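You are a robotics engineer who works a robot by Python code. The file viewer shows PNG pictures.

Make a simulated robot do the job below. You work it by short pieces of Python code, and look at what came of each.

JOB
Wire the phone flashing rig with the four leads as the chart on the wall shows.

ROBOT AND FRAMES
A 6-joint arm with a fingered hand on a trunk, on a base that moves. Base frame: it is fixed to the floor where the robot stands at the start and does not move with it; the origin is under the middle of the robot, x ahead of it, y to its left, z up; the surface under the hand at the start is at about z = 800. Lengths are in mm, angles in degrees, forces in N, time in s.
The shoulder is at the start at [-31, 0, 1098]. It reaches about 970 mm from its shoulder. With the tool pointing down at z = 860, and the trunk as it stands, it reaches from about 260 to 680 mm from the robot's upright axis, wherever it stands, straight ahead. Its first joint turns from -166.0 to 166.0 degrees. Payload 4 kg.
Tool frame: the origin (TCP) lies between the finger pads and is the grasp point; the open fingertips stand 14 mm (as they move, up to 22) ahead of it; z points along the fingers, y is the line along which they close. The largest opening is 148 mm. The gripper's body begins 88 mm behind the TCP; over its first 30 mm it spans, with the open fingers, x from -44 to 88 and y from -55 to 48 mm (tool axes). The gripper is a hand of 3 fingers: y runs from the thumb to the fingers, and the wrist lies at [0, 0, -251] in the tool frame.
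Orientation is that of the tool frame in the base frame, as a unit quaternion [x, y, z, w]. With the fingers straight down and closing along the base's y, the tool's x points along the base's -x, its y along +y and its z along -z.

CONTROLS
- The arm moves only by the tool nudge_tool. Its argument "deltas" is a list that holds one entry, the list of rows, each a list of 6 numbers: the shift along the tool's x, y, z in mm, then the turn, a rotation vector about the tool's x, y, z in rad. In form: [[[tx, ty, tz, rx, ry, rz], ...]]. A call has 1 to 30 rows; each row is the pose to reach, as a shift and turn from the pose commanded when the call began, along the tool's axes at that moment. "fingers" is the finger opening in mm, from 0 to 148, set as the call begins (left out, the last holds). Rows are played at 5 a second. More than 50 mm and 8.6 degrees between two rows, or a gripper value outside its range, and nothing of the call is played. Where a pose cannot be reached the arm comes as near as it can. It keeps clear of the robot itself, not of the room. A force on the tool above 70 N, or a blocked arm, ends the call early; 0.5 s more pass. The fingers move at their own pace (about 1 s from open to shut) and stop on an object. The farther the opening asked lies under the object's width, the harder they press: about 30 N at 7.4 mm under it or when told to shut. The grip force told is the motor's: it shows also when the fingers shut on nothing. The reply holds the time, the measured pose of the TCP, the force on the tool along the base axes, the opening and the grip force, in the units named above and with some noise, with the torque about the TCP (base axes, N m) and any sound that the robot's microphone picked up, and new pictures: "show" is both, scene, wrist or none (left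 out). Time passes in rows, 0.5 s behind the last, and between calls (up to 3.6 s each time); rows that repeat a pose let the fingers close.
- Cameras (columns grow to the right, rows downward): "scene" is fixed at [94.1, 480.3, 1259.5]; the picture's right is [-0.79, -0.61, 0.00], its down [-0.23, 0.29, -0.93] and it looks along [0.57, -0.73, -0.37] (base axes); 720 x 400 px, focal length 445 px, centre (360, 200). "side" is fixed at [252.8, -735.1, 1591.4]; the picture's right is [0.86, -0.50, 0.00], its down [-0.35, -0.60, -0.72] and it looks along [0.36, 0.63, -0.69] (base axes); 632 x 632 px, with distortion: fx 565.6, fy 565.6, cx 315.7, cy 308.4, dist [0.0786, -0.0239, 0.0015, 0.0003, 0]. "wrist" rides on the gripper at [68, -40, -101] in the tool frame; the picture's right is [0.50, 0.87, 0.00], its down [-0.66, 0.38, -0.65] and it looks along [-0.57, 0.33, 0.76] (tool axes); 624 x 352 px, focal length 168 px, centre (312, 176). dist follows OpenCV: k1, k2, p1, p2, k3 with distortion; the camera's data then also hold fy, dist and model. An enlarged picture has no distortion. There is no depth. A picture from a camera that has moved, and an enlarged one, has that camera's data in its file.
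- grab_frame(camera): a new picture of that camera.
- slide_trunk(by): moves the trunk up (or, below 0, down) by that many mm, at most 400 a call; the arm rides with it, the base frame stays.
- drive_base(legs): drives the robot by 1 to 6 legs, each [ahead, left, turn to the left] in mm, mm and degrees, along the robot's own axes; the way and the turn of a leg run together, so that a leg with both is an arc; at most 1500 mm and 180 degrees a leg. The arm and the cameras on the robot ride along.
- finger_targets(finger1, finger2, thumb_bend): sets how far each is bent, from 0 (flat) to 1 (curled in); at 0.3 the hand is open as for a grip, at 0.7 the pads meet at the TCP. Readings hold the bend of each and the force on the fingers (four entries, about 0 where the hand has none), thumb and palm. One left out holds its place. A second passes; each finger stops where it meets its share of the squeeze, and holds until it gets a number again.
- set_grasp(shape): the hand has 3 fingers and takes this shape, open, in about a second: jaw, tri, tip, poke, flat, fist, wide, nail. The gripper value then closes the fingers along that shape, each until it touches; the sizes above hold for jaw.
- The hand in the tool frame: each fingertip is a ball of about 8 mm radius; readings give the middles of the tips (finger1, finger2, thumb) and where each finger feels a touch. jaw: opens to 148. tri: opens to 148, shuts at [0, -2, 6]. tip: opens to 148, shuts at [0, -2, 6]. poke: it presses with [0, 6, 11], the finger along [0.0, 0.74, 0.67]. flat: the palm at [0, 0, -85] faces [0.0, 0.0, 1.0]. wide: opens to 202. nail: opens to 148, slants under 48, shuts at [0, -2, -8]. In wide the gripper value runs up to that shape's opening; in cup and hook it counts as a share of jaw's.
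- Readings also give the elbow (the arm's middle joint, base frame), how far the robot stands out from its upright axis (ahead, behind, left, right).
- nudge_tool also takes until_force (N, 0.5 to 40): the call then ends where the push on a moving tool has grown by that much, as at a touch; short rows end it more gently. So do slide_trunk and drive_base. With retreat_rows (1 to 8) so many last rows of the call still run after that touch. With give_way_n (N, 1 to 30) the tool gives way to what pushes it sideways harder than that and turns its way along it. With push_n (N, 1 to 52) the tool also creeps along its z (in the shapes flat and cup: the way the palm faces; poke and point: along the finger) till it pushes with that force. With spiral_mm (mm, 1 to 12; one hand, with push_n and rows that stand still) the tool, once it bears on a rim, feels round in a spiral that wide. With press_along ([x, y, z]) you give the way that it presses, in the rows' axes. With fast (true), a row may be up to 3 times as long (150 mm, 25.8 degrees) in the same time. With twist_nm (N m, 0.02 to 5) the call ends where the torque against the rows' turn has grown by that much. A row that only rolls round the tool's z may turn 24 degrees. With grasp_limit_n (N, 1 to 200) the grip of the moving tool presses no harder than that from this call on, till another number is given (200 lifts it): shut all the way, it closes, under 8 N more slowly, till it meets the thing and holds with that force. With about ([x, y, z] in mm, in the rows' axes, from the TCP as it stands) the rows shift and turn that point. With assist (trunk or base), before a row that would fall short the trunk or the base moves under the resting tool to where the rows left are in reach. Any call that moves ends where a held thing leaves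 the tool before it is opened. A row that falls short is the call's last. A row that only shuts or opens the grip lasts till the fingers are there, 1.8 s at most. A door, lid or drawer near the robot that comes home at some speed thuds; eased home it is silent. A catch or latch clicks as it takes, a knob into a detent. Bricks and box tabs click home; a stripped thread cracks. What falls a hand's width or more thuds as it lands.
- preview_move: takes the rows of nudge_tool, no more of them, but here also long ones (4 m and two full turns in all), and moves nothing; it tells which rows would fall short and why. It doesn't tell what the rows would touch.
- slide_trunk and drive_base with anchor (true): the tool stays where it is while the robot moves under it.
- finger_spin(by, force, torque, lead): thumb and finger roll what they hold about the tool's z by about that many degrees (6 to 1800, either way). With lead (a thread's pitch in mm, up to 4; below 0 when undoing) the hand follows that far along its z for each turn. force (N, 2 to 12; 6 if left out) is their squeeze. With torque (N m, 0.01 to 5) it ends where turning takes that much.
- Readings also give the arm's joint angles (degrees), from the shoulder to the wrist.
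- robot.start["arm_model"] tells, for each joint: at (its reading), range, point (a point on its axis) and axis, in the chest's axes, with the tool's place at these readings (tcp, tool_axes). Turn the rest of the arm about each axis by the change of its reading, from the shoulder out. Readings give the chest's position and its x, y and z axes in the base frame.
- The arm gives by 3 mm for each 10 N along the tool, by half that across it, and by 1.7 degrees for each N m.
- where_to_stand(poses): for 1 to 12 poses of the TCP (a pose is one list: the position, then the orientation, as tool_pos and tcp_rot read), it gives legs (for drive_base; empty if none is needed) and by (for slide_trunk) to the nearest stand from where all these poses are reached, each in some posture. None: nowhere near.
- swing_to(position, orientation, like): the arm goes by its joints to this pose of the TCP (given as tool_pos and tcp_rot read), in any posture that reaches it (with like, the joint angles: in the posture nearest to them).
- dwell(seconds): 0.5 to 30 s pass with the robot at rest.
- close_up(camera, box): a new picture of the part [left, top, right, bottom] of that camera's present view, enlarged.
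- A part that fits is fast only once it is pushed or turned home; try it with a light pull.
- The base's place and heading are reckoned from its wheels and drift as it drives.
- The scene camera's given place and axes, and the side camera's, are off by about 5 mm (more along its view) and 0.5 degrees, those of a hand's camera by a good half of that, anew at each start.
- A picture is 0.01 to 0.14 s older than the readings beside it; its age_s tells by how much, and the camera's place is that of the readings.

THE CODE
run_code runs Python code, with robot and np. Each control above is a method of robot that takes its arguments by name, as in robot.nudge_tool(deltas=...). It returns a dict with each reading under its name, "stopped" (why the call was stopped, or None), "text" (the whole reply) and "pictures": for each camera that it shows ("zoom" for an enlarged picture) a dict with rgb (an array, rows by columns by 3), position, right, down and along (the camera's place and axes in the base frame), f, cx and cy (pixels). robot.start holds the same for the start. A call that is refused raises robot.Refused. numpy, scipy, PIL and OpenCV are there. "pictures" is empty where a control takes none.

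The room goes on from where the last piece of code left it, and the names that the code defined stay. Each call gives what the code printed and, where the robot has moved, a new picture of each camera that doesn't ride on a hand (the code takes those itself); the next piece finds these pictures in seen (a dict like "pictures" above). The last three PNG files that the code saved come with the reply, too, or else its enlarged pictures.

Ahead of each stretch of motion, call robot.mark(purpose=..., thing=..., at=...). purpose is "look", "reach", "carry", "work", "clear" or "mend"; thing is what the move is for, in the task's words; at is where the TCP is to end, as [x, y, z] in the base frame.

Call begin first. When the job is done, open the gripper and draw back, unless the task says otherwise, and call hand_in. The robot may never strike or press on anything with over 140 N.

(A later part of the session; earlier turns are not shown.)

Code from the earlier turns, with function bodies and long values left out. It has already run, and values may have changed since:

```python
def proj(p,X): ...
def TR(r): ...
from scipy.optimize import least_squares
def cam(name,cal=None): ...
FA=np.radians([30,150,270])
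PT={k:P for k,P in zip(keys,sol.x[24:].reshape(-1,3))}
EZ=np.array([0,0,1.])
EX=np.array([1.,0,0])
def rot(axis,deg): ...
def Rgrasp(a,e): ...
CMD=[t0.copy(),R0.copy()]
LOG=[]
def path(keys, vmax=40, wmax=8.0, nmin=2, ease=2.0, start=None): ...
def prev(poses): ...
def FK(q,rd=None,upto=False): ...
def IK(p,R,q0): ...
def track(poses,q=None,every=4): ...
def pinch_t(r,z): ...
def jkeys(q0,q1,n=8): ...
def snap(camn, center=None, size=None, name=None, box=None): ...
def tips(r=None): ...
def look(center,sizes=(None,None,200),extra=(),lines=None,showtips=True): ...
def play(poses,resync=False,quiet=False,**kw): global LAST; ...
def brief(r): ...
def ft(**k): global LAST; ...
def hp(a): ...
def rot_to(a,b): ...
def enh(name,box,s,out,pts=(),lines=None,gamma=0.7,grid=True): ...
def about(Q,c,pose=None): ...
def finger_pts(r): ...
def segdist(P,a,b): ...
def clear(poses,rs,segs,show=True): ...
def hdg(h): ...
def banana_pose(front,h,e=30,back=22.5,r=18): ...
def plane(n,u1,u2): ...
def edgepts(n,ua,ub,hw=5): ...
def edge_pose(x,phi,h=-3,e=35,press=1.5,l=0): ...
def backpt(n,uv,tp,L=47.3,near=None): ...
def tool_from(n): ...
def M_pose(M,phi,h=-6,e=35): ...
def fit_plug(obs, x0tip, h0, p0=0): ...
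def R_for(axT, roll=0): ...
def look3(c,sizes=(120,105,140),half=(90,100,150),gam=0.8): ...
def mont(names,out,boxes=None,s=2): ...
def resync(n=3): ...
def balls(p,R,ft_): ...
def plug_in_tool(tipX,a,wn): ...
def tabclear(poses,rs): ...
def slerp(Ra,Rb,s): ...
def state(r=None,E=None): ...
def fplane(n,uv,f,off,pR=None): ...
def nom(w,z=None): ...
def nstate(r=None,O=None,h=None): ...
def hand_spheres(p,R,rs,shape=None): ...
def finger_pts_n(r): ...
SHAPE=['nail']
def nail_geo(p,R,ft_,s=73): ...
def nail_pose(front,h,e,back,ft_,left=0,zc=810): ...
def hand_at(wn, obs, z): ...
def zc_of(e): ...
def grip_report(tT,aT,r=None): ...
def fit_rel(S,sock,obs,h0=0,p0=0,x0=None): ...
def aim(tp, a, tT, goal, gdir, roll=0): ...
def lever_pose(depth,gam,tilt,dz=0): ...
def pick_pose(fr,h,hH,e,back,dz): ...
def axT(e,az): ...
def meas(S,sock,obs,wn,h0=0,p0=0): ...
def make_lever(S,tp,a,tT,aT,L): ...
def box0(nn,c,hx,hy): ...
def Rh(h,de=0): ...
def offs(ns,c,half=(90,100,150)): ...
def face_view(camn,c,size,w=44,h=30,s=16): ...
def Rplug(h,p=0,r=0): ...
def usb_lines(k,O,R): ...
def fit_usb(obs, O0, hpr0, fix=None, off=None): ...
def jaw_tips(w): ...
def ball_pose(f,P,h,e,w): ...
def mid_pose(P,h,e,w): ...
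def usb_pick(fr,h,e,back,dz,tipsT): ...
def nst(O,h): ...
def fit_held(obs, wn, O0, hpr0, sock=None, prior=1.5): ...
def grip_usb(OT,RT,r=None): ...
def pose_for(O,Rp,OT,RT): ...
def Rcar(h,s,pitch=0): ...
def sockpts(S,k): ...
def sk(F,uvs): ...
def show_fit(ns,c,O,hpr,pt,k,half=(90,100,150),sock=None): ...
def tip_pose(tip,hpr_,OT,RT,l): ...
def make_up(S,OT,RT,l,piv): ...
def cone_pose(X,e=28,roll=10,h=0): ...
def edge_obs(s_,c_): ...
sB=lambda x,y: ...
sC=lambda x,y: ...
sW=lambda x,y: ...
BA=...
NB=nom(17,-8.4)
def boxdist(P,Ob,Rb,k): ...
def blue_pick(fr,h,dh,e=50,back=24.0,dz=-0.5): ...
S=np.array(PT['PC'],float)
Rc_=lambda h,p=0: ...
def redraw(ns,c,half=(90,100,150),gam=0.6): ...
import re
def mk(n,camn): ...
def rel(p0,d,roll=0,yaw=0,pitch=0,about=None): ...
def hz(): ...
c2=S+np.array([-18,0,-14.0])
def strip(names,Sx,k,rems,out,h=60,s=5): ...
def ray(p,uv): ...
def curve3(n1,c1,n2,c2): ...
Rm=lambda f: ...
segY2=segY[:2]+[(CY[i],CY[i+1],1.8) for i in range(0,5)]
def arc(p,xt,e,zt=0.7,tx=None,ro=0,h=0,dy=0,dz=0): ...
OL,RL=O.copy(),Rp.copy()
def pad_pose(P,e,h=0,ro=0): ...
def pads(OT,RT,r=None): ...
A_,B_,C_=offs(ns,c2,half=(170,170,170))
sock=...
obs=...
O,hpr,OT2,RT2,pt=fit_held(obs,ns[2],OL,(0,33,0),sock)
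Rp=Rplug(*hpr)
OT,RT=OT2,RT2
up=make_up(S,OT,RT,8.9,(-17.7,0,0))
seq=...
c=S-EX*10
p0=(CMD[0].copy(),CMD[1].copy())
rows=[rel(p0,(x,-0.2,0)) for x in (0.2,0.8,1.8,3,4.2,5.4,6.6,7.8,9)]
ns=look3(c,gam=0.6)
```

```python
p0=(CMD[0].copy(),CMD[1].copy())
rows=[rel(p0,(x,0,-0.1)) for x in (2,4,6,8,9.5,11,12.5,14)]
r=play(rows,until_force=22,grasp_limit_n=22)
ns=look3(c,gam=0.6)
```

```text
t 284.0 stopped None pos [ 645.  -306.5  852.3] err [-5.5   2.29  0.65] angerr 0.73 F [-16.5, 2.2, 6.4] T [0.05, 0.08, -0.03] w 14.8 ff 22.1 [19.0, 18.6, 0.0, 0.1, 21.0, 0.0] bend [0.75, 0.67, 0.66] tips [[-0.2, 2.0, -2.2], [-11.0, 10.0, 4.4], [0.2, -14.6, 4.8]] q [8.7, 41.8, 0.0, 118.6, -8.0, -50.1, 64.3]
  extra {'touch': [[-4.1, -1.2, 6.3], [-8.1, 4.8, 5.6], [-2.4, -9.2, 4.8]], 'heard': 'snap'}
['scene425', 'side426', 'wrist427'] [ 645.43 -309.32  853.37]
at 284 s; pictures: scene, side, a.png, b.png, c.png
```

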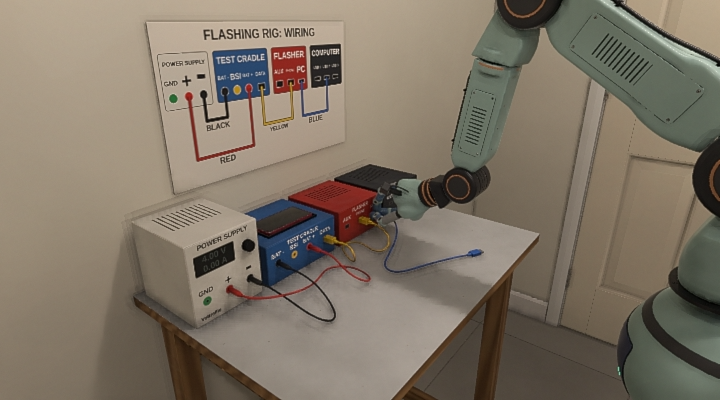

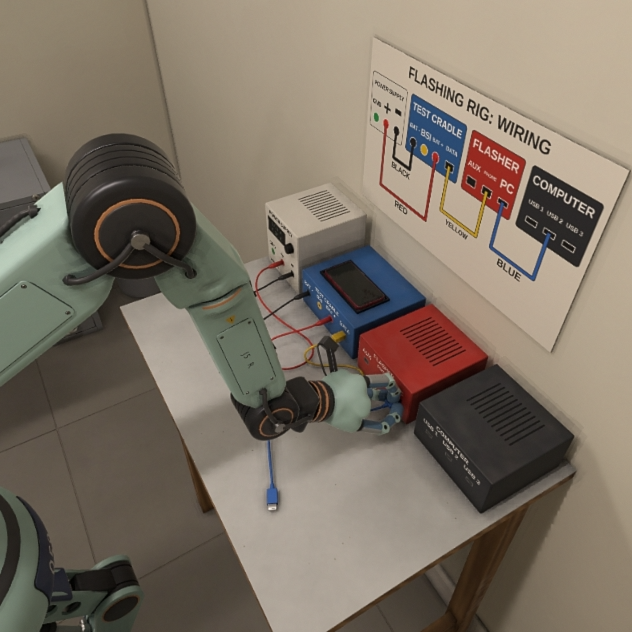

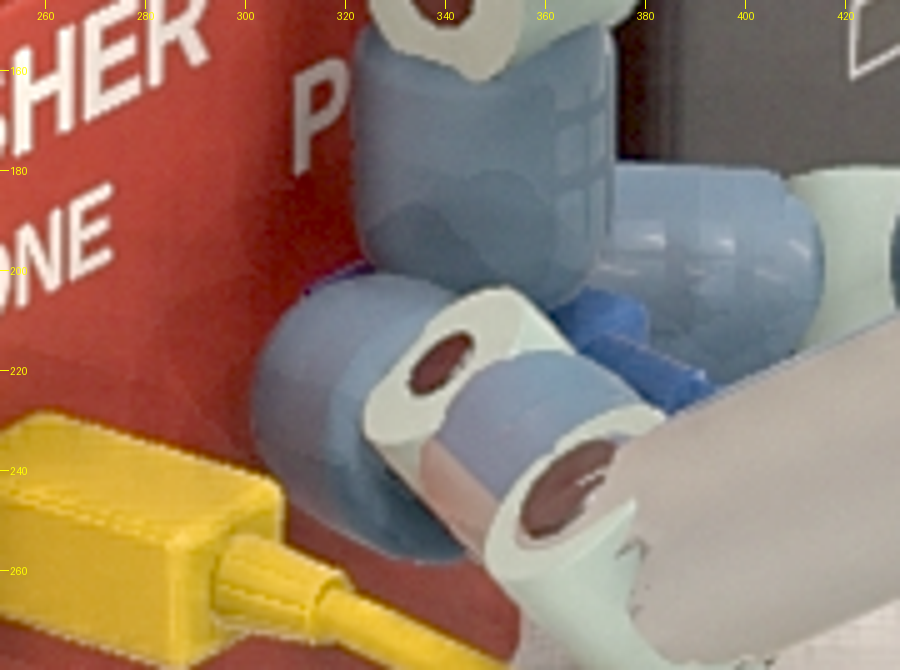

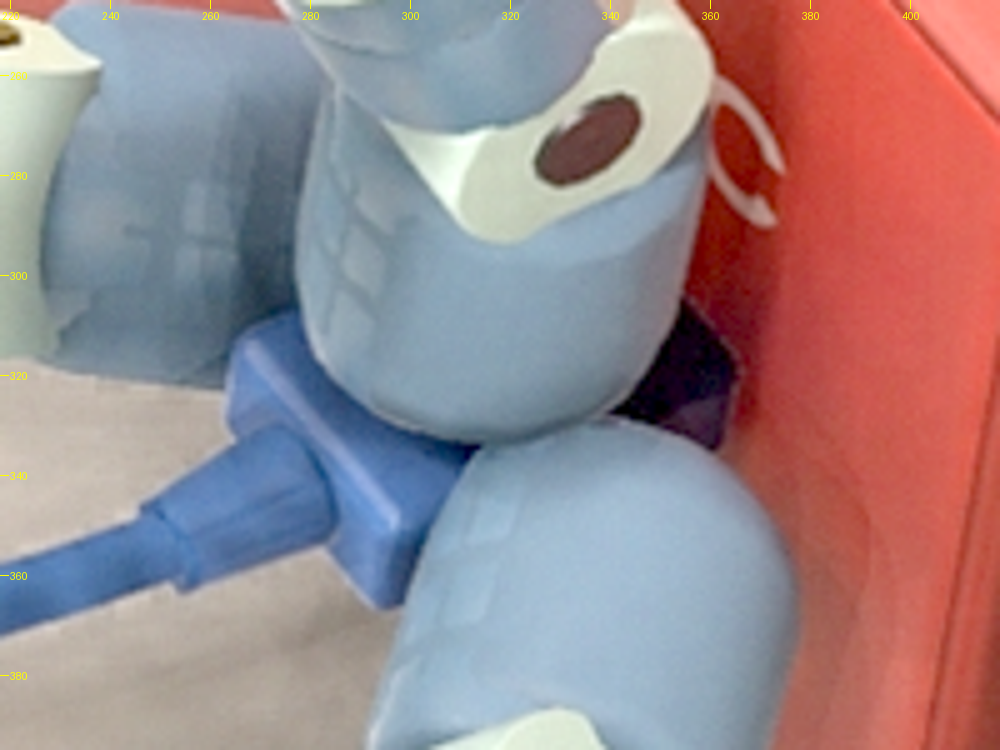

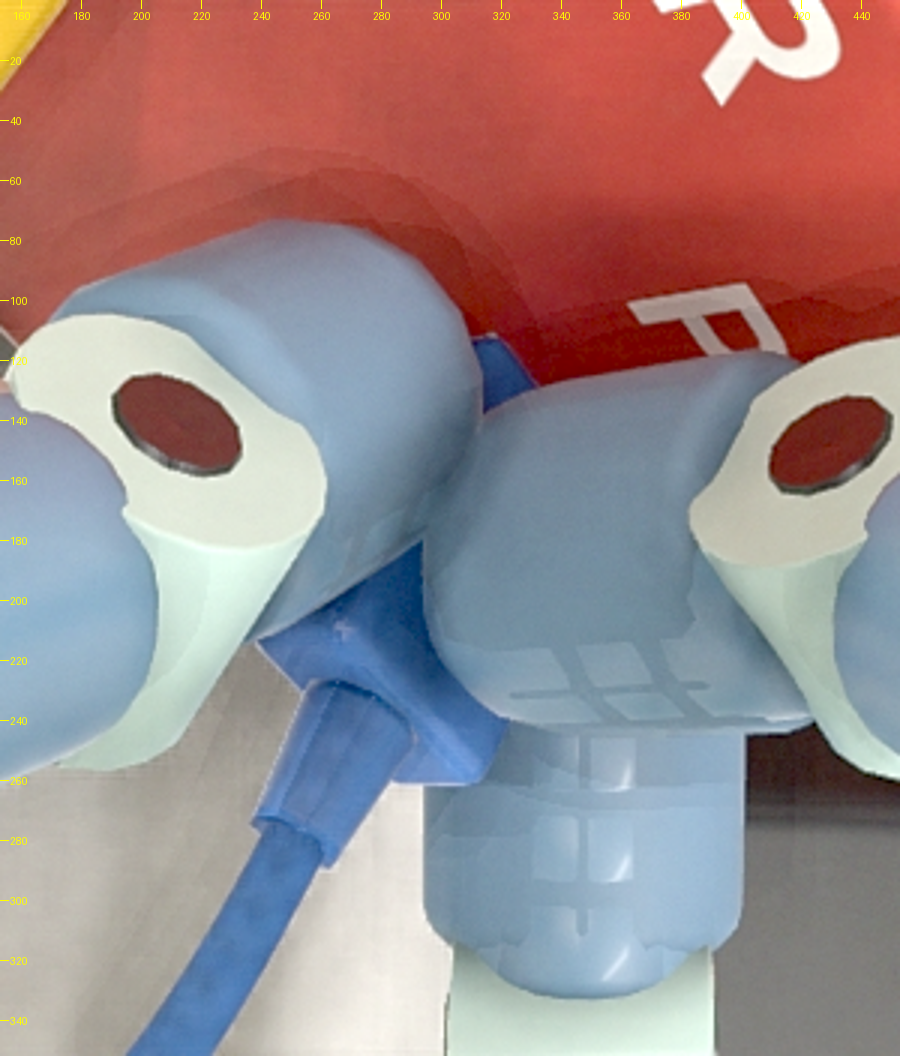

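```python
p0=(CMD[0].copy(),CMD[1].copy())
rows=[rel(p0,(-x,0.3,0.08*x)) for x in (3,6,8,9,9.3)]
r=play(rows,until_force=21,grasp_limit_n=10)
n=snap('side',c,105);u=proj(cam(n),c);enh(n,(int(u[0]-100),int(u[1]-75),int(u[0]+100),int(u[1]+75)),5,'b.png',gamma=0.6)
```

```text
t 285.5 stopped None pos [ 643.1 -307.6  853. ] err [1.9  0.89 0.61] angerr 0.53 F [-1.2, 0.0, -0.3] T [0.03, -0.02, 0.02] w 13.2 ff 7.0 [0.1, 6.8, 0.0, 0.0, 7.6, 0.1] bend [0.73, 0.66, 0.66] tips [[1.4, 2.1, 1.1], [-11.9, 10.4, 5.8], [0.1, -13.6, 5.3]] q [8.7, 41.7, 0.0, 119.3, -8.0, -51.0, 64.2]
  extra {'touch': [None, [-9.0, 4.7, 4.9], [-3.8, -8.7, 6.3]]}
at 285 s; pictures: scene, side, b.png
```

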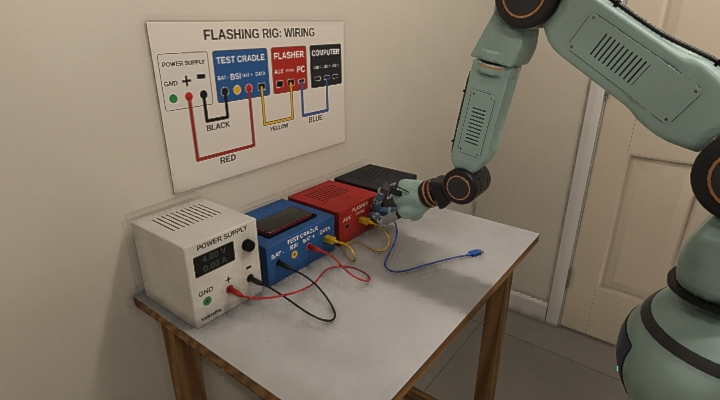

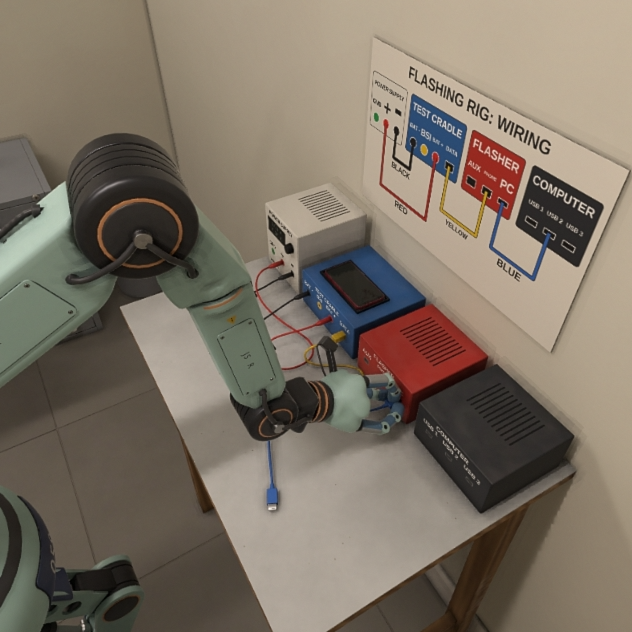

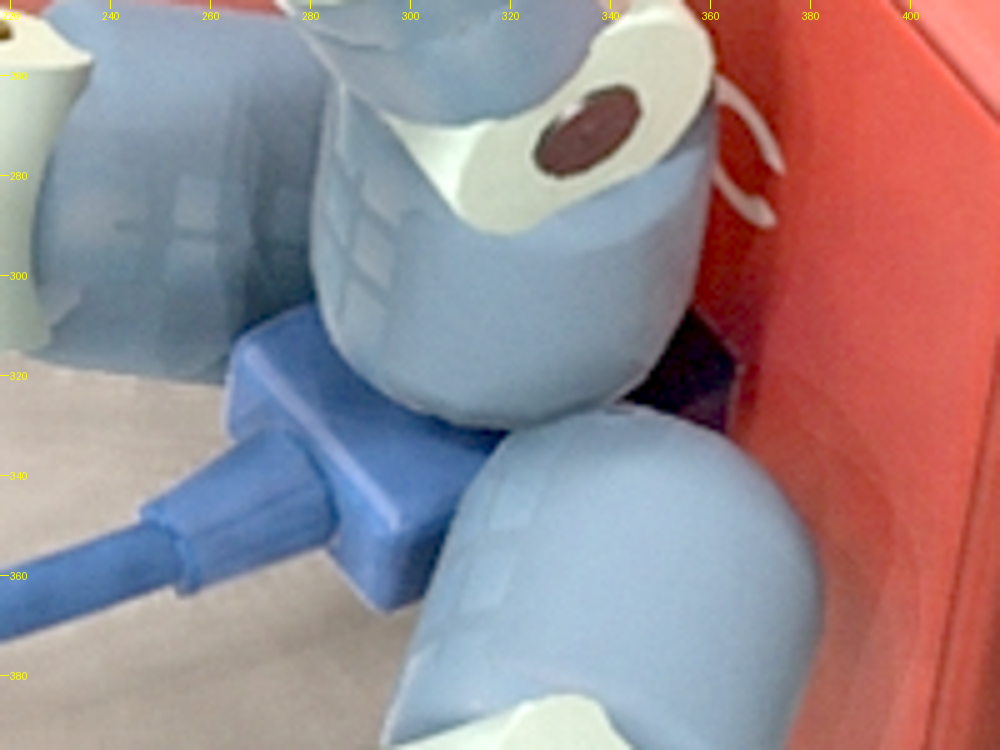

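```python
p0=(CMD[0].copy(),CMD[1].copy())
r=play([rel(p0,(-1.4,0,0)),rel(p0,(-2.6,0,0))],until_force=6)
n=snap('side',c,105);u=proj(cam(n),c);enh(n,(int(u[0]-100),int(u[1]-75),int(u[0]+100),int(u[1]+75)),5,'b.png',gamma=0.6)
cA=np.array([408,-341,804.])
nA=[snap('scene',cA,120),snap('side',cA,105)]
for n,o,h in zip(nA,'ac',(100,100)):
    u=proj(cam(n),cA);enh(n,(int(u[0]-h),int(u[1]-h),int(u[0]+h),int(u[1]+h)),5,o+'.png',lines=usb_lines('b',BA[0],Rplug(*BA[1])))
```

```text
t 286.4 stopped None pos [ 642.5 -308.1  851.4] err [ 3.9   0.39 -0.99] angerr 0.33 F [4.7, 0.9, 1.3] T [0.0, -0.06, -0.03] w 13.4 ff 9.2 [1.6, 9.0, 0.0, 0.1, 10.0, 0.1] bend [0.74, 0.67, 0.66] tips [[1.0, 1.1, -0.9], [-11.5, 10.1, 5.3], [0.1, -13.6, 5.3]] q [8.8, 41.7, 0.0, 119.6, -8.0, -51.4, 64.2]
  extra {'touch': [[-4.2, 1.7, 7.2], [-7.7, 5.6, 5.1], [-1.5, -10.4, 5.8]]}
at 286 s; pictures: scene, side, b.png, a.png, c.png
```

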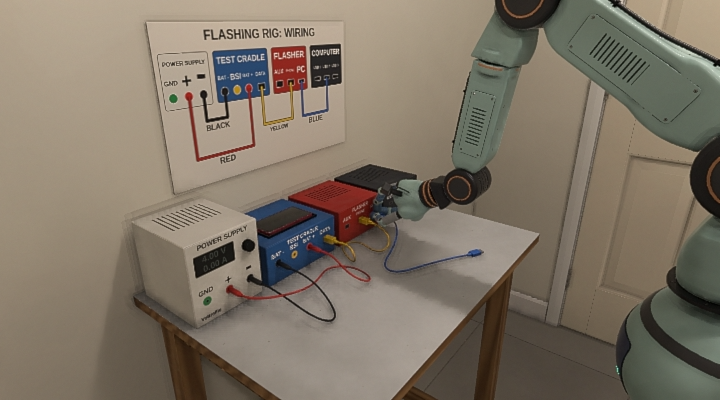

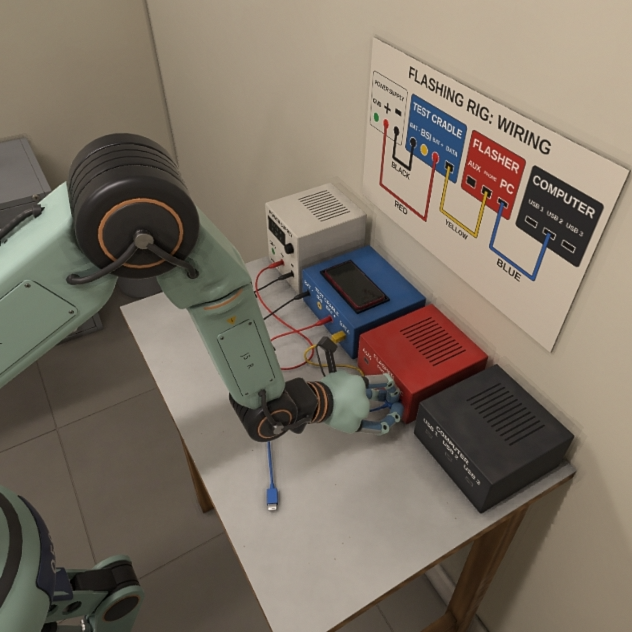

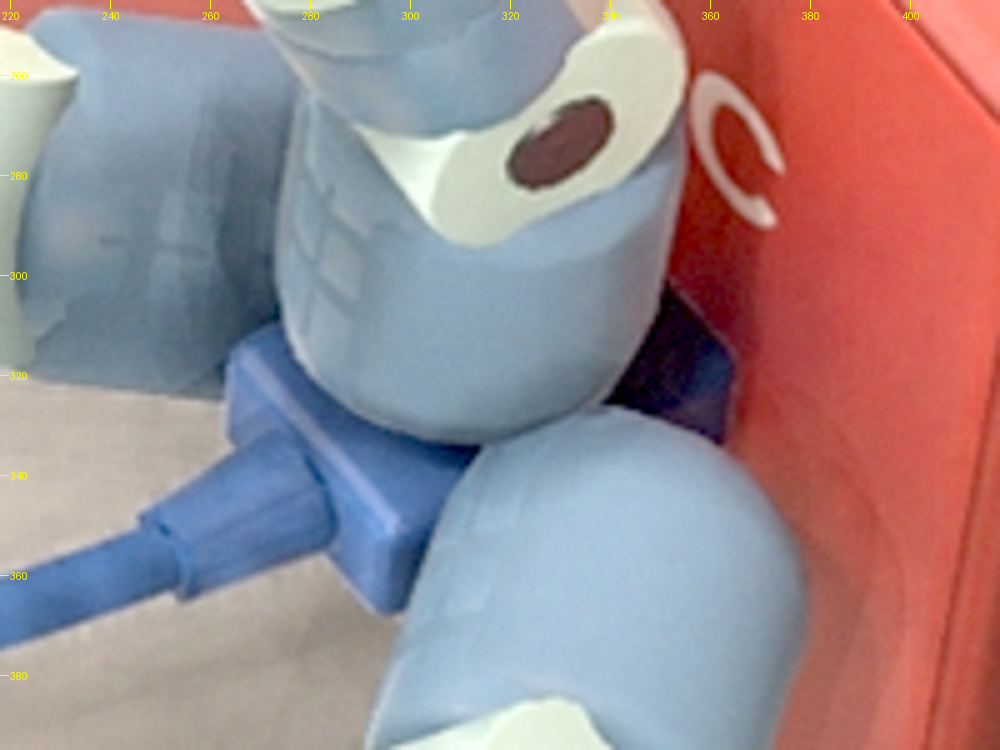

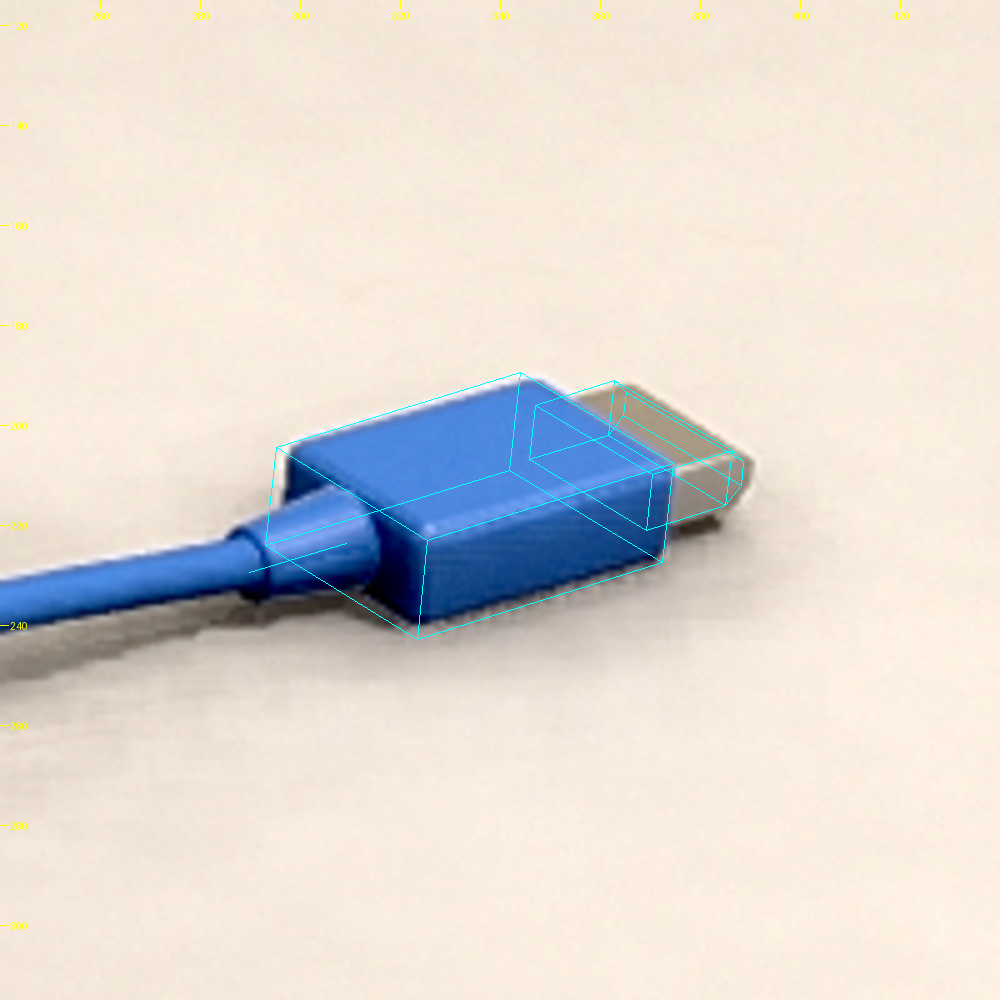

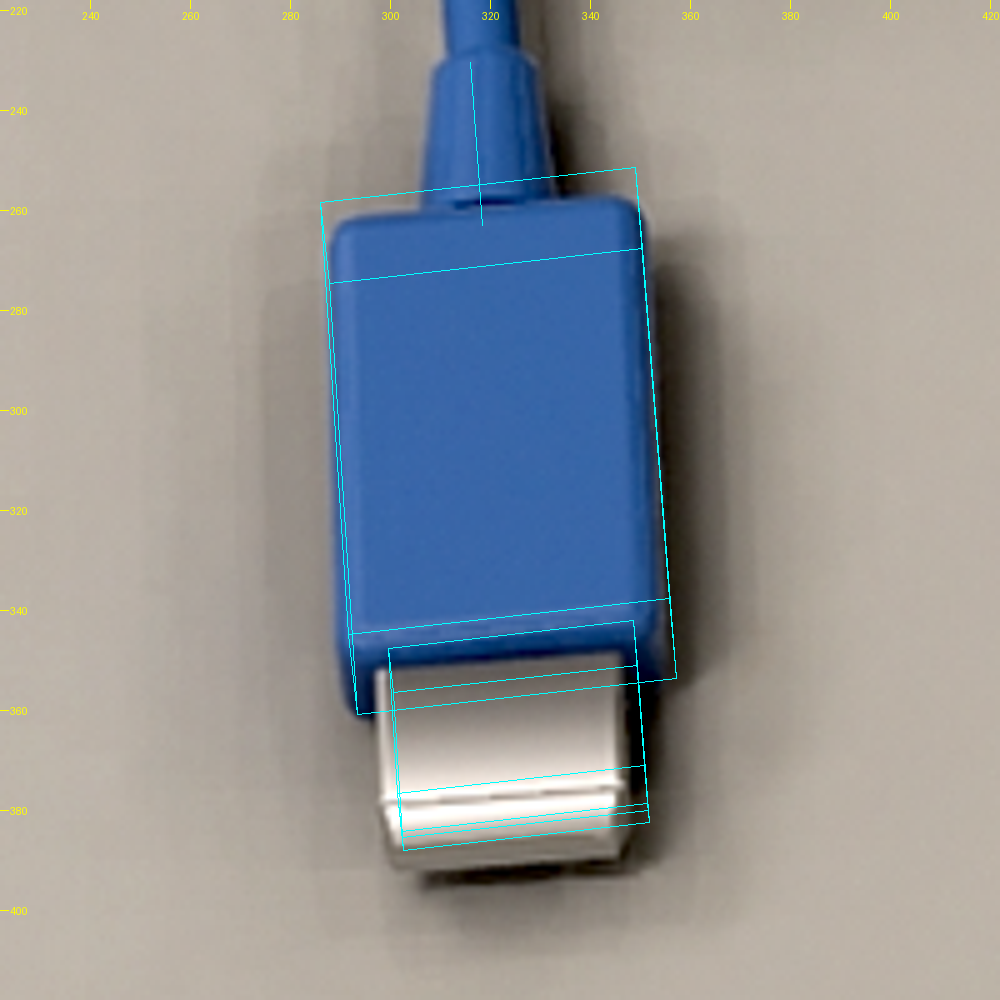

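```python
for r_ in LOG[:52]:
    if r_.get('touch') and r_['shape']!='nail':
        t=re.search(r'time: ([\d.]+)',r_['text']).group(1);p,R=TR(r_)
        if p[2]>825: continue
        u=np.array([np.cos(FA[0]),np.sin(FA[0]),0]);v=np.cross(EZ,u)
        e=np.degrees(np.arcsin(-R[2,2]));ro=np.degrees(np.arcsin((R@v)[2]))
        tips=[(p+R@np.array(m))[2]-800.2 for m in r_['fingertips']]
        print(t,'e %.0f ro %.0f'%(e,ro),'Fz',r_['ft_force'][2],'tips h',np.round(tips,1),'touch h',[None if x is None else round(float((p+R@np.array(x))[2]-800.2),1) for x in r_['touch']],r_['finger forces'][1],r_['finger forces'][4])
print(NB)
```

```text
7.9 e 35 ro 0 Fz 0.9 tips h [32.5  9.   9.3] touch h [None, None, -0.1] 0.0 0.8
13.6 e 35 ro -0 Fz 1.1 tips h [30.5  8.8 10. ] touch h [None, None, 0.8] 0.0 2.1
15.4 e 35 ro -2 Fz 1.6 tips h [23.2 11.9 11.8] touch h [None, 9.2, 8.7] 2.9 3.5
17.3 e 35 ro -2 Fz 10.0 tips h [27.6  8.2  8.2] touch h [None, 0.0, -2.0] 3.9 6.2
18.2 e 35 ro -2 Fz 4.2 tips h [23.6  8.8  8. ] touch h [None, 6.4, 1.5] 2.1 4.5
18.9 e 35 ro -2 Fz 2.0 tips h [23.3  8.4  7.7] touch h [None, 6.8, 3.2] 2.8 4.7
19.8 e 35 ro -2 Fz 0.1 tips h [24.5 13.1 13.6] touch h [None, 7.3, 7.2] 9.9 10.9
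32.6 e 30 ro -2 Fz 4.1 tips h [31.6  8.5  7.9] touch h [None, -0.5, -0.6] 2.7 1.7
34.9 e 35 ro -2 Fz 6.6 tips h [29.   8.5  8.4] touch h [None, -1.0, -2.1] 2.1 4.9
36.2 e 35 ro -2 Fz 2.5 tips h [26.2  8.9  8.5] touch h [None, 2.6, 1.1] 0.6 2.2
36.9 e 35 ro -2 Fz 2.1 tips h [23.8  9.1  9.2] touch h [None, 7.3, 4.2] 2.7 4.4
37.8 e 35 ro -2 Fz 0.8 tips h [23.2  9.6 10.2] touch h [None, 7.0, 8.6] 5.6 5.3
43.6 e 35 ro -2 Fz 10.6 tips h [29.6  8.4  7.5] touch h [None, -1.1, -0.8] 2.7 6.8
44.5 e 35 ro -2 Fz 4.9 tips h [24.9  8.5  9.2] touch h [None, -0.1, -0.0] 1.0 5.1
48.0 e 24 ro 40 Fz 4.7 tips h [14.5 13.4 -1.4] touch h [None, 9.0, -1.5] 4.7 3.8
49.7 e 20 ro 45 Fz 3.5 tips h [10.8 12.9 -5.2] touch h [None, 7.0, -1.6] 4.5 2.1
51.0 e 19 ro 45 Fz 3.5 tips h [10.5 12.4 -5.6] touch h [None, 7.4, -0.2] 4.3 2.0
52.4 e 19 ro 45 Fz 2.5 tips h [11.6 14.1 -3.4] touch h [None, 9.0, 1.2] 3.8 1.6
53.7 e 19 ro 45 Fz 1.5 tips h [ 9.5 12.8 -6.1] touch h [7.3, 6.9, None] 0.2 0.0
54.6 e 24 ro 45 Fz 4.0 tips h [ 11.    7.7 -11.5] touch h [5.9, -0.1, -12.9] 3.2 0.7
56.1 e 24 ro 45 Fz -1.0 tips h [14.6 11.7 -0.3] touch h [10.1, 10.8, 3.7] 5.2 6.0
73.0 e 35 ro -2 Fz 7.2 tips h [28.2  9.4  8.4] touch h [None, -0.6, -0.7] 1.4 4.8
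73.4 e 35 ro -2 Fz 8.8 tips h [28.4  8.3  8.5] touch h [None, -0.8, -0.5] 2.7 5.7
74.7 e 35 ro -2 Fz 3.3 tips h [24.1  7.7  7.2] touch h [None, 0.2, -1.2] 0.7 3.3
[array([14.29,  8.25, -8.4 ]), array([-14.29,   8.25,  -8.4 ]), array([ -0. , -16.5,  -8.4])]
at 286 s; pictures: none, as the robot has not moved
```

```python
def mkb(n,c,h,s): u=proj(cam(n),c);o=np.array([int(u[0]-h),int(u[1]-h)]);return lambda x,y:(n,o+np.array([x,y])/s)
A_,B_=mkb(nA[0],cA,100,5),mkb(nA[1],cA,100,5)
obs=[A_(289,450)+((-22.9,7.5,3.65),),A_(428,533)+((-22.9,-7.5,3.65),),A_(420,626)+((-22.9,-7.5,-3.65),),A_(535,378)+((-0.3,7.5,3.65),),A_(674,467)+((-0.3,-7.5,3.65),),A_(668,560)+((-0.3,-7.5,-3.65),),A_(630,385)+((7.4,6,2.25),),A_(738,452)+((7.4,-6,2.25),),
B_(336,222)+((-22.9,-7.5,3.65),),B_(635,198)+((-22.9,7.5,3.65),),B_(352,716)+((-0.3,-7.5,-3.65),),B_(660,690)+((-0.3,7.5,-3.65),),B_(382,802)+((7.4,-6,2.25),),B_(626,783)+((7.4,6,2.25),)]
OA,hA=fit_usb(obs,BA[0],BA[1]);OA,hA=fit_usb(obs,BA[0],BA[1],fix={4:0,5:0})
frA=np.array([OA[0],OA[1],804.2]);hA=hA[0]
pP,RP=blue_pick(frA,hA,0,e=51,dz=-0.2);print(pP,RP[:,2])
S2=np.array(PT['USB2'],float);print(S2)
stage=(np.array([540,-325,905.]),Rgrasp(hdg(-28),42))
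p0=(CMD[0].copy(),CMD[1].copy())
rowsA=path([rel(p0,(-7,0,8)),rel(p0,(-35,-3,35),yaw=-3),stage],vmax=28,wmax=7.5)
rowsB=path([(pP+[28,12,55],rot(EZ,25)@RP),(pP+[0,0,12],RP)],vmax=30,wmax=7.5,start=stage)
print(len(rowsA),len(rowsB));q=track(rowsA+rowsB,every=3)
OTa,RTa=RP.T@(frA-pP),RP.T@Rplug(hA,0,0)
gl=tip_pose(S2+[-8,0,-1],(0,27,0),OTa,RTa,8.9)
rowsC=path([(pP+[0,0,18],RP),(np.array([470,-385,862.]),rot(EZ,45)@RP),(np.array([560,-425,866.]),Rgrasp(hdg(-22),36)),gl],vmax=30,wmax=7.5,start=(pP,RP))
print(len(rowsC));track(rowsC,q=q,every=3)
```

```text
O [ 403.77 -349.16  804.65] h,p,r [-115.49   -0.08   -0.63] res [ 0.2 -0.3  0.3  0.7  0.1  0.4  0.1  0.6  0.5  0.1 -0.2 -0.4  0.  -0.2  1.1  0.2 -0.1 -0.7  0.4 -0.3  0.3 -0.3 -0.3  0.3  0.1 -0.1  0.7  0. ]
O [ 403.77 -349.17  804.68] h,p,r [-115.57    0.      0.  ] res [ 0.3 -0.5  0.3  1.  -0.1  0.5  0.2  0.3  0.6  0.3 -0.3 -0.3  0.1 -0.4  1.1  0.3 -0.1 -0.6  0.4 -0.4  0.5 -0.2 -0.1  0.2  0.  -0.1  0.6 -0.1]
[ 408.4  -339.48  809.59] [-0.27 -0.57 -0.78]
[ 658.29 -433.28  842.8 ]
8 14
0 [ 634.66 -308.49  857.  ] [  8.98  40.67   0.   121.29  -7.99 -52.36  63.82] 0.0
3 [ 587.82 -313.93  894.13] [  6.41  30.93   0.   130.78   3.97 -48.66  61.57] 0.0
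6 [ 543.82 -323.88  904.91] [  1.06  23.28   0.   132.97  33.05 -35.72  49.74] 0.0
9 [ 525.55 -325.03  904.24] [ -2.07  22.44   0.   133.01  49.05 -35.65  44.22] 0.0
12 [ 486.14 -325.51  894.2 ] [ -7.92  23.68   0.   129.92  82.68 -39.78  35.93] 0.0
15 [ 452.3  -326.61  876.02] [ -9.41  27.3    0.   123.81 108.62 -44.88  31.91] 0.0
18 [ 423.86 -330.7   850.19] [ -7.51  32.75   0.   116.89 127.01 -50.22  33.46] 0.0
21 [ 408.4  -339.48  821.59] [ -4.48  38.14   0.   111.89 135.7  -52.68  37.28] 0.0
19
0 [ 408.4  -339.48  816.95] [ -4.47  38.78   0.   111.71 135.44 -52.35  37.69] 0.0
3 [ 422.89 -351.24  848.96] [ -5.12  32.09   0.   119.03 122.26 -47.58  33.34] 0.0
6 [ 461.32 -379.61  860.95] [ -0.95  28.67   0.   123.83 100.07 -38.58  30.09] 0.0
9 [ 496.39 -400.3   864.12] [  4.26  28.52   0.   129.18  61.52 -35.6   45.41] 0.0
12 [ 535.39 -418.29  865.76] [ 12.72  31.36   0.   130.69  21.05 -41.23  59.55] 0.0
15 [ 586.03 -429.19  859.38] [ 21.86  38.81   0.   124.44 -12.36 -51.2   66.54] 0.0
18 [ 630.34 -433.28  837.68] [ 26.34  48.54   0.   113.12 -30.32 -58.72  69.44] 0.0
at 286 s; pictures: none, as the robot has not moved
```

```python
robot.mark(purpose='clear',thing='blue plug in flasher PC',at=list(stage[0]))
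r=robot.finger_targets(finger2=0.62,thumb_bend=0.62);LAST=r;LOG.append(r);brief(r)
r=play(rowsA)
robot.mark(purpose='reach',thing='free blue plug',at=list(pP))
r=robot.set_grasp(shape='nail');LAST=r;LOG.append(r);SHAPE[0]='nail'
r=play(rowsB,fingers=26,grasp_limit_n=200)
ns=look3(cA,half=(120,130,170))
```

```text
t 287.3 stopped None pos [ 641.5 -307.8  851.9] err [ 2.9   0.69 -0.49] angerr 0.46 F [-0.8, 0.0, -0.6] T [-0.02, 0.03, 0.01] w 8.9 ff 0.4 [0.2, 0.0, 0.0, 0.0, 0.1, 0.0] bend [0.74, 0.63, 0.62] tips [[1.9, 1.2, -0.4], [-17.0, 14.0, 5.0], [0.1, -22.5, 5.7]] q [8.8, 41.6, 0.0, 119.9, -8.0, -51.4, 64.1]
  extra {'mean force': [1.16, 0.02, -0.07]}
t 289.3 stopped None pos [ 542.6 -323.9  904.5] err [ 2.6  1.1 -0.5] angerr 0.21 F [1.0, 0.0, 0.2] T [0.01, 0.02, -0.03] w 8.9 ff 0.0 [0.0, 0.0, 0.0, 0.0, 0.0, 0.0] bend [0.74, 0.62, 0.62] tips [[0.7, 1.0, 0.8], [-18.9, 11.6, 5.3], [0.1, -22.5, 5.7]] q [0.5, 23.1, 0.0, 132.5, 36.8, -34.6, 47.5]
t 293.7 stopped None pos [ 409.8 -337.2  823.4] err [1.4  2.28 1.81] angerr 0.51 F [0.1, 0.4, 1.0] T [0.02, 0.03, -0.02] w 26.1 ff 0.1 [0.0, 0.1, 0.1, 0.0, 0.0, 0.0] bend [0.68, 0.68, 0.57] tips [[18.1, 11.2, -8.2], [-18.1, 10.5, -7.9], [-0.2, -20.9, -8.0]] q [-4.6, 38.4, 0.0, 111.3, 136.3, -53.3, 36.7]
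['scene432', 'side433', 'wrist434'] [ 408.9  -340.09  822.58]
at 294 s; pictures: scene, side, a.png, b.png, c.png
```

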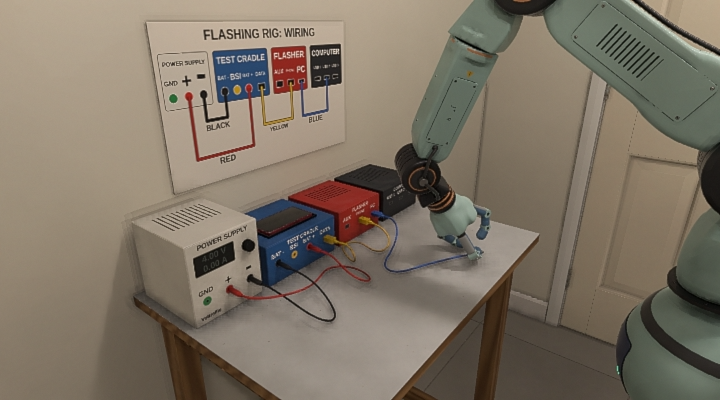

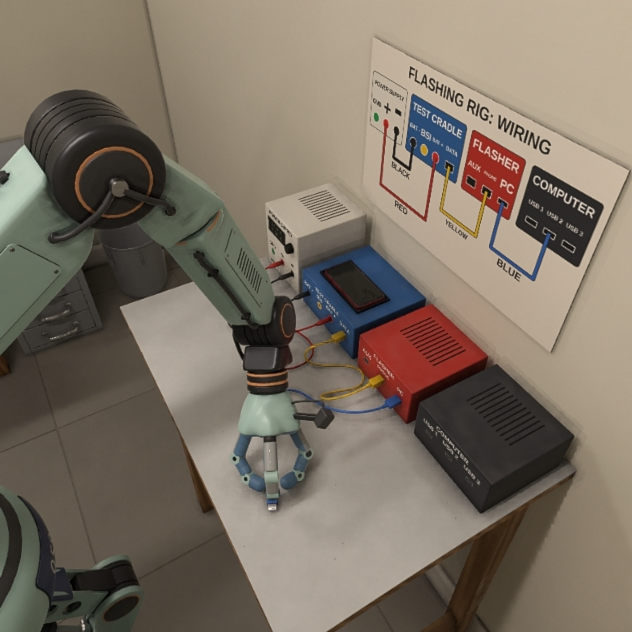

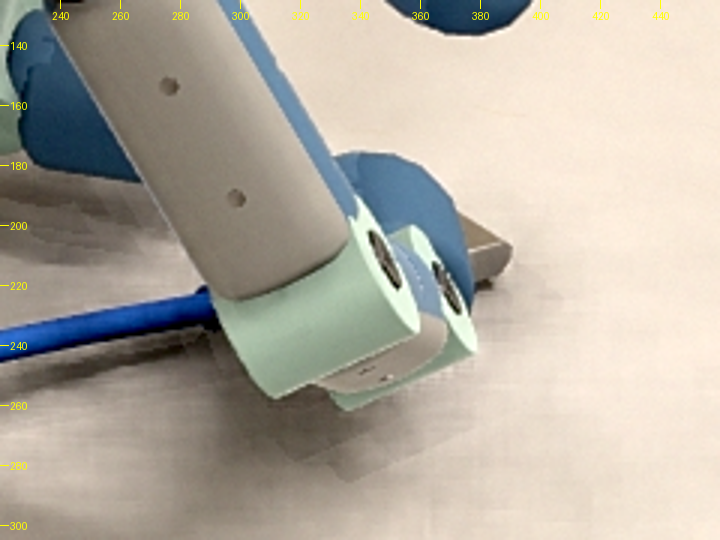

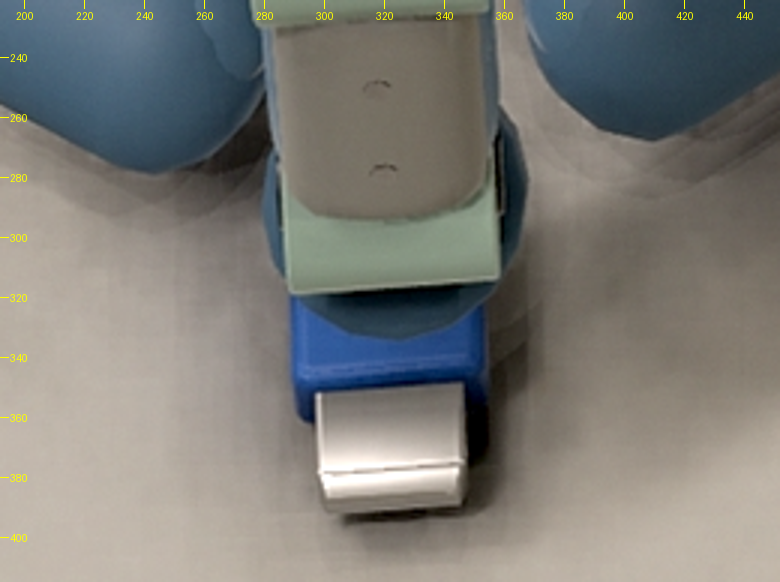

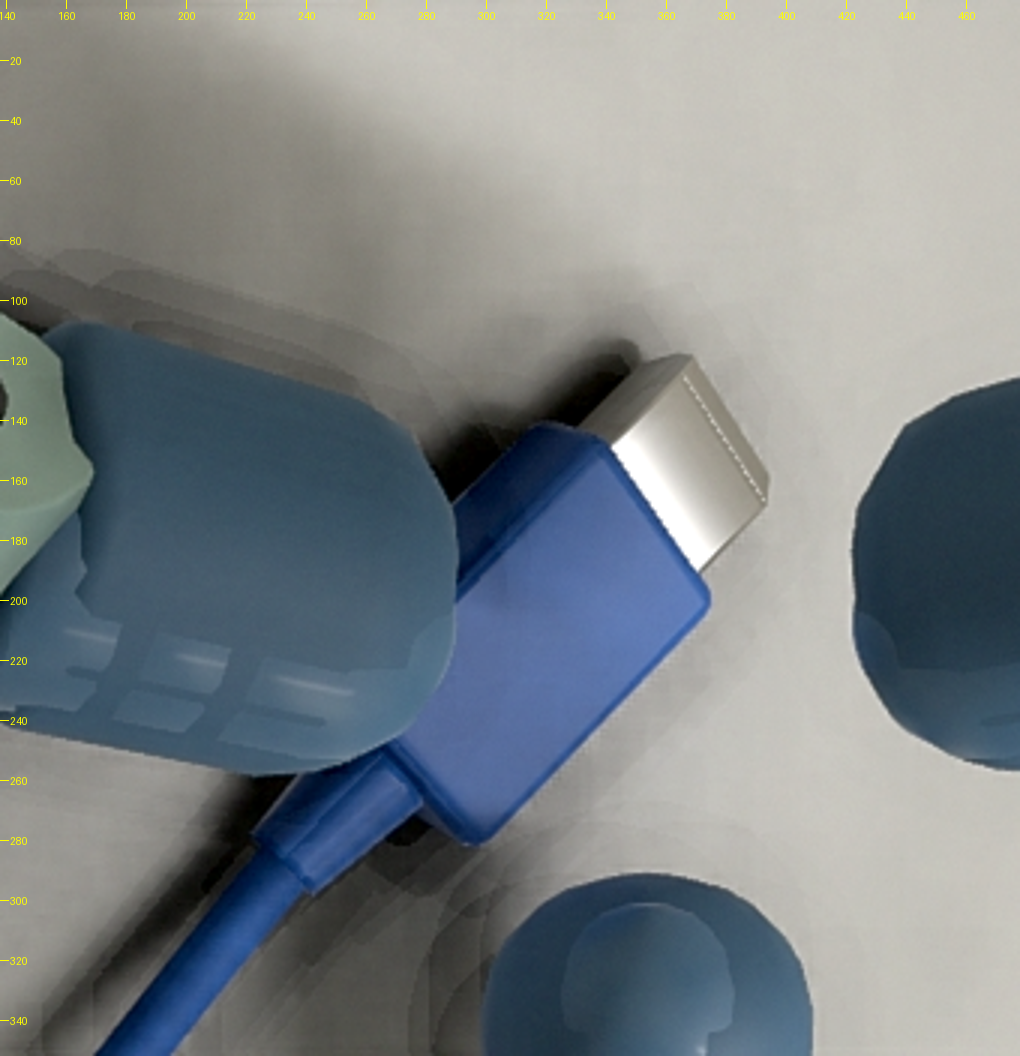

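```python
A_,B_,C_=offs(ns,cA,half=(120,130,170))
RA=Rplug(hA,0,0)
pts=[(C_(536,423),(-0.3,7.5,-3.65)),(C_(605,440),(-0.3,7.5,3.65)),(C_(711,602),(-0.3,-7.5,3.65)),(C_(477,846),(-22.9,-7.5,3.65)),(C_(683,374),(7.4,6,2.25)),(C_(766,505),(7.4,-6,2.25)),(C_(648,363),(7.4,6,-2.25)),(C_(281,864),(-32.2,0,0))]
cw=cam(ns[2]);p_,_=tool_from(ns[2])
def f(x):
    c_=dict(cw);c_['position']=cw['position']+x
    return np.r_[np.concatenate([(proj(c_,frA+RA@np.array(P))-uv)/1.5 for (n,uv),P in pts]),(p_+x-CMD[0])/1.5*0.7]
s=least_squares(f,np.zeros(3));pt=p_+s.x;print(pt,pt-CMD[0],np.round(s.fun,1))
for g in nail_geo(pP,RP,NB): print({k:np.round(RA.T@(v-frA),1) for k,v in g.items()})
m=[snap('side',S2,105),snap('scene',S2,120)]
SP2=sockpts(S2,'b')
for n,o in zip(m,'ab'):
    u=proj(cam(n),S2);enh(n,(int(u[0]-50),int(u[1]-50),int(u[0]+50),int(u[1]+50)),8,o+'.png',gamma=0.6,lines=[(SP2[i],SP2[(i+1)%4]) for i in range(4)])
```

```text
[ 410.47 -339.67  822.76] [ 2.06 -0.19  1.17] [ 0.5 -0.4 -1.4 -0.2  0.8  0.6  0.9  1.  -0.7 -0.7  0.4 -0.1 -1.5 -0.4  0.9  0.2  1.  -0.1  0.5]
{'ball': array([-1.6, -0. , 24.6]), 'joint': array([ 9.1,  0. , 40.5]), 'c1': array([-3.2, -5. , 12.4]), 'c2': array([-3.2,  5. , 12.4])}
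{'ball': array([-24. , -16.6,   6.5]), 'joint': array([-34.7, -32.5,   5.1]), 'c1': array([-18.6,  -6.4,   0. ]), 'c2': array([-11.8, -11.4,   5.5])}
{'ball': array([-24. ,  16.6,   6.5]), 'joint': array([-34.7,  32.5,   5.1]), 'c1': array([-11.8,  11.4,   5.5]), 'c2': array([-18.6,   6.4,   0. ])}
at 294 s; pictures: a.png, b.png
```

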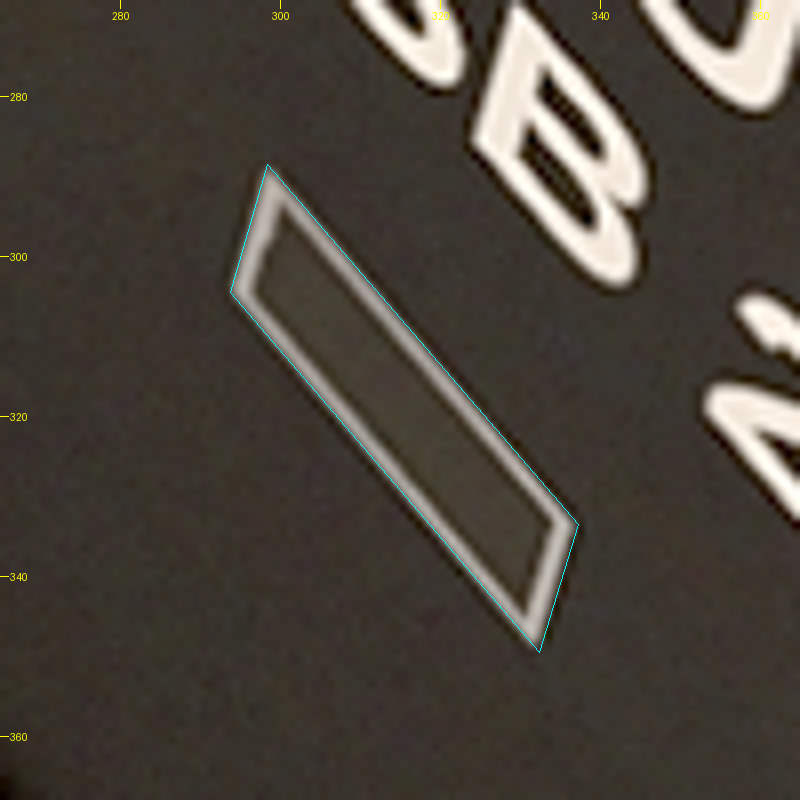

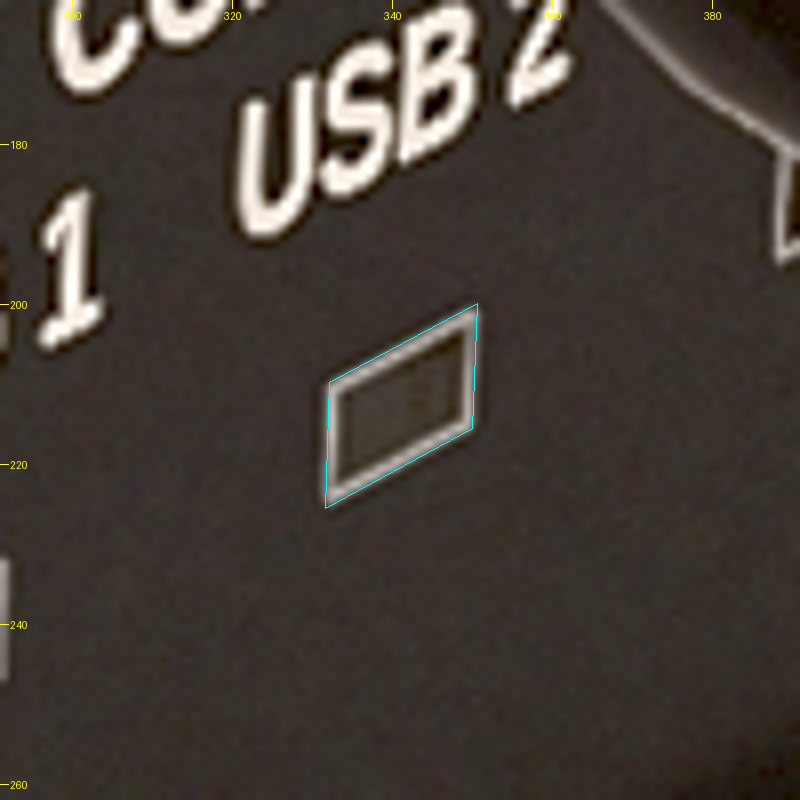

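```python
CMD[0]=pt.copy()
rows=[(pP+[0.6,0,8],RP),(pP+[0,0,4],RP),(pP+[0,0,1.5],RP),(pP,RP)]
r=play(rows,until_force=11)
r=play([(CMD[0].copy(),CMD[1].copy())]*4,fingers=10,grasp_limit_n=7)
ns=look3(cA,half=(120,130,170))
```

```text
t 294.9 stopped None pos [ 408.  -338.1  810.5] err [-0.4   1.38  0.91] angerr 0.23 F [1.0, -0.3, 3.4] T [0.03, -0.19, -0.09] w 25.6 ff 0.1 [0.0, 0.8, 0.1, 0.1, 3.7, 0.0] bend [0.68, 0.68, 0.57] tips [[18.1, 11.2, -8.2], [-18.1, 10.5, -7.9], [-0.1, -19.3, -7.9]] q [-4.6, 39.8, 0.0, 111.4, 135.3, -52.0, 38.3]
  extra {'touch': [None, [-40.9, 18.3, -8.6], [-4.8, -43.5, -7.3]]}
t 296.2 stopped None pos [ 408.2 -338.1  808.5] err [-0.2   1.38 -1.09] angerr 0.42 F [0.7, 0.1, 1.2] T [0.03, -0.08, 0.04] w 15.0 ff 3.4 [0.1, 6.0, 0.0, 0.0, 6.7, 0.0] bend [0.75, 0.72, 0.58] tips [[7.7, 5.1, -12.3], [-11.3, 10.2, -8.8], [-0.4, -16.8, -8.4]] q [-4.6, 40.0, 0.0, 111.3, 135.4, -52.1, 38.1]
  extra {'mean force': [0.59, -0.22, 2.55], 'touch': [None, [-8.9, 3.3, -1.1], [-4.5, -12.3, -1.7]]}
['scene437', 'side438', 'wrist439'] [ 406.63 -339.4   810.38]
at 296 s; pictures: scene, side, a.png, b.png, c.png
```

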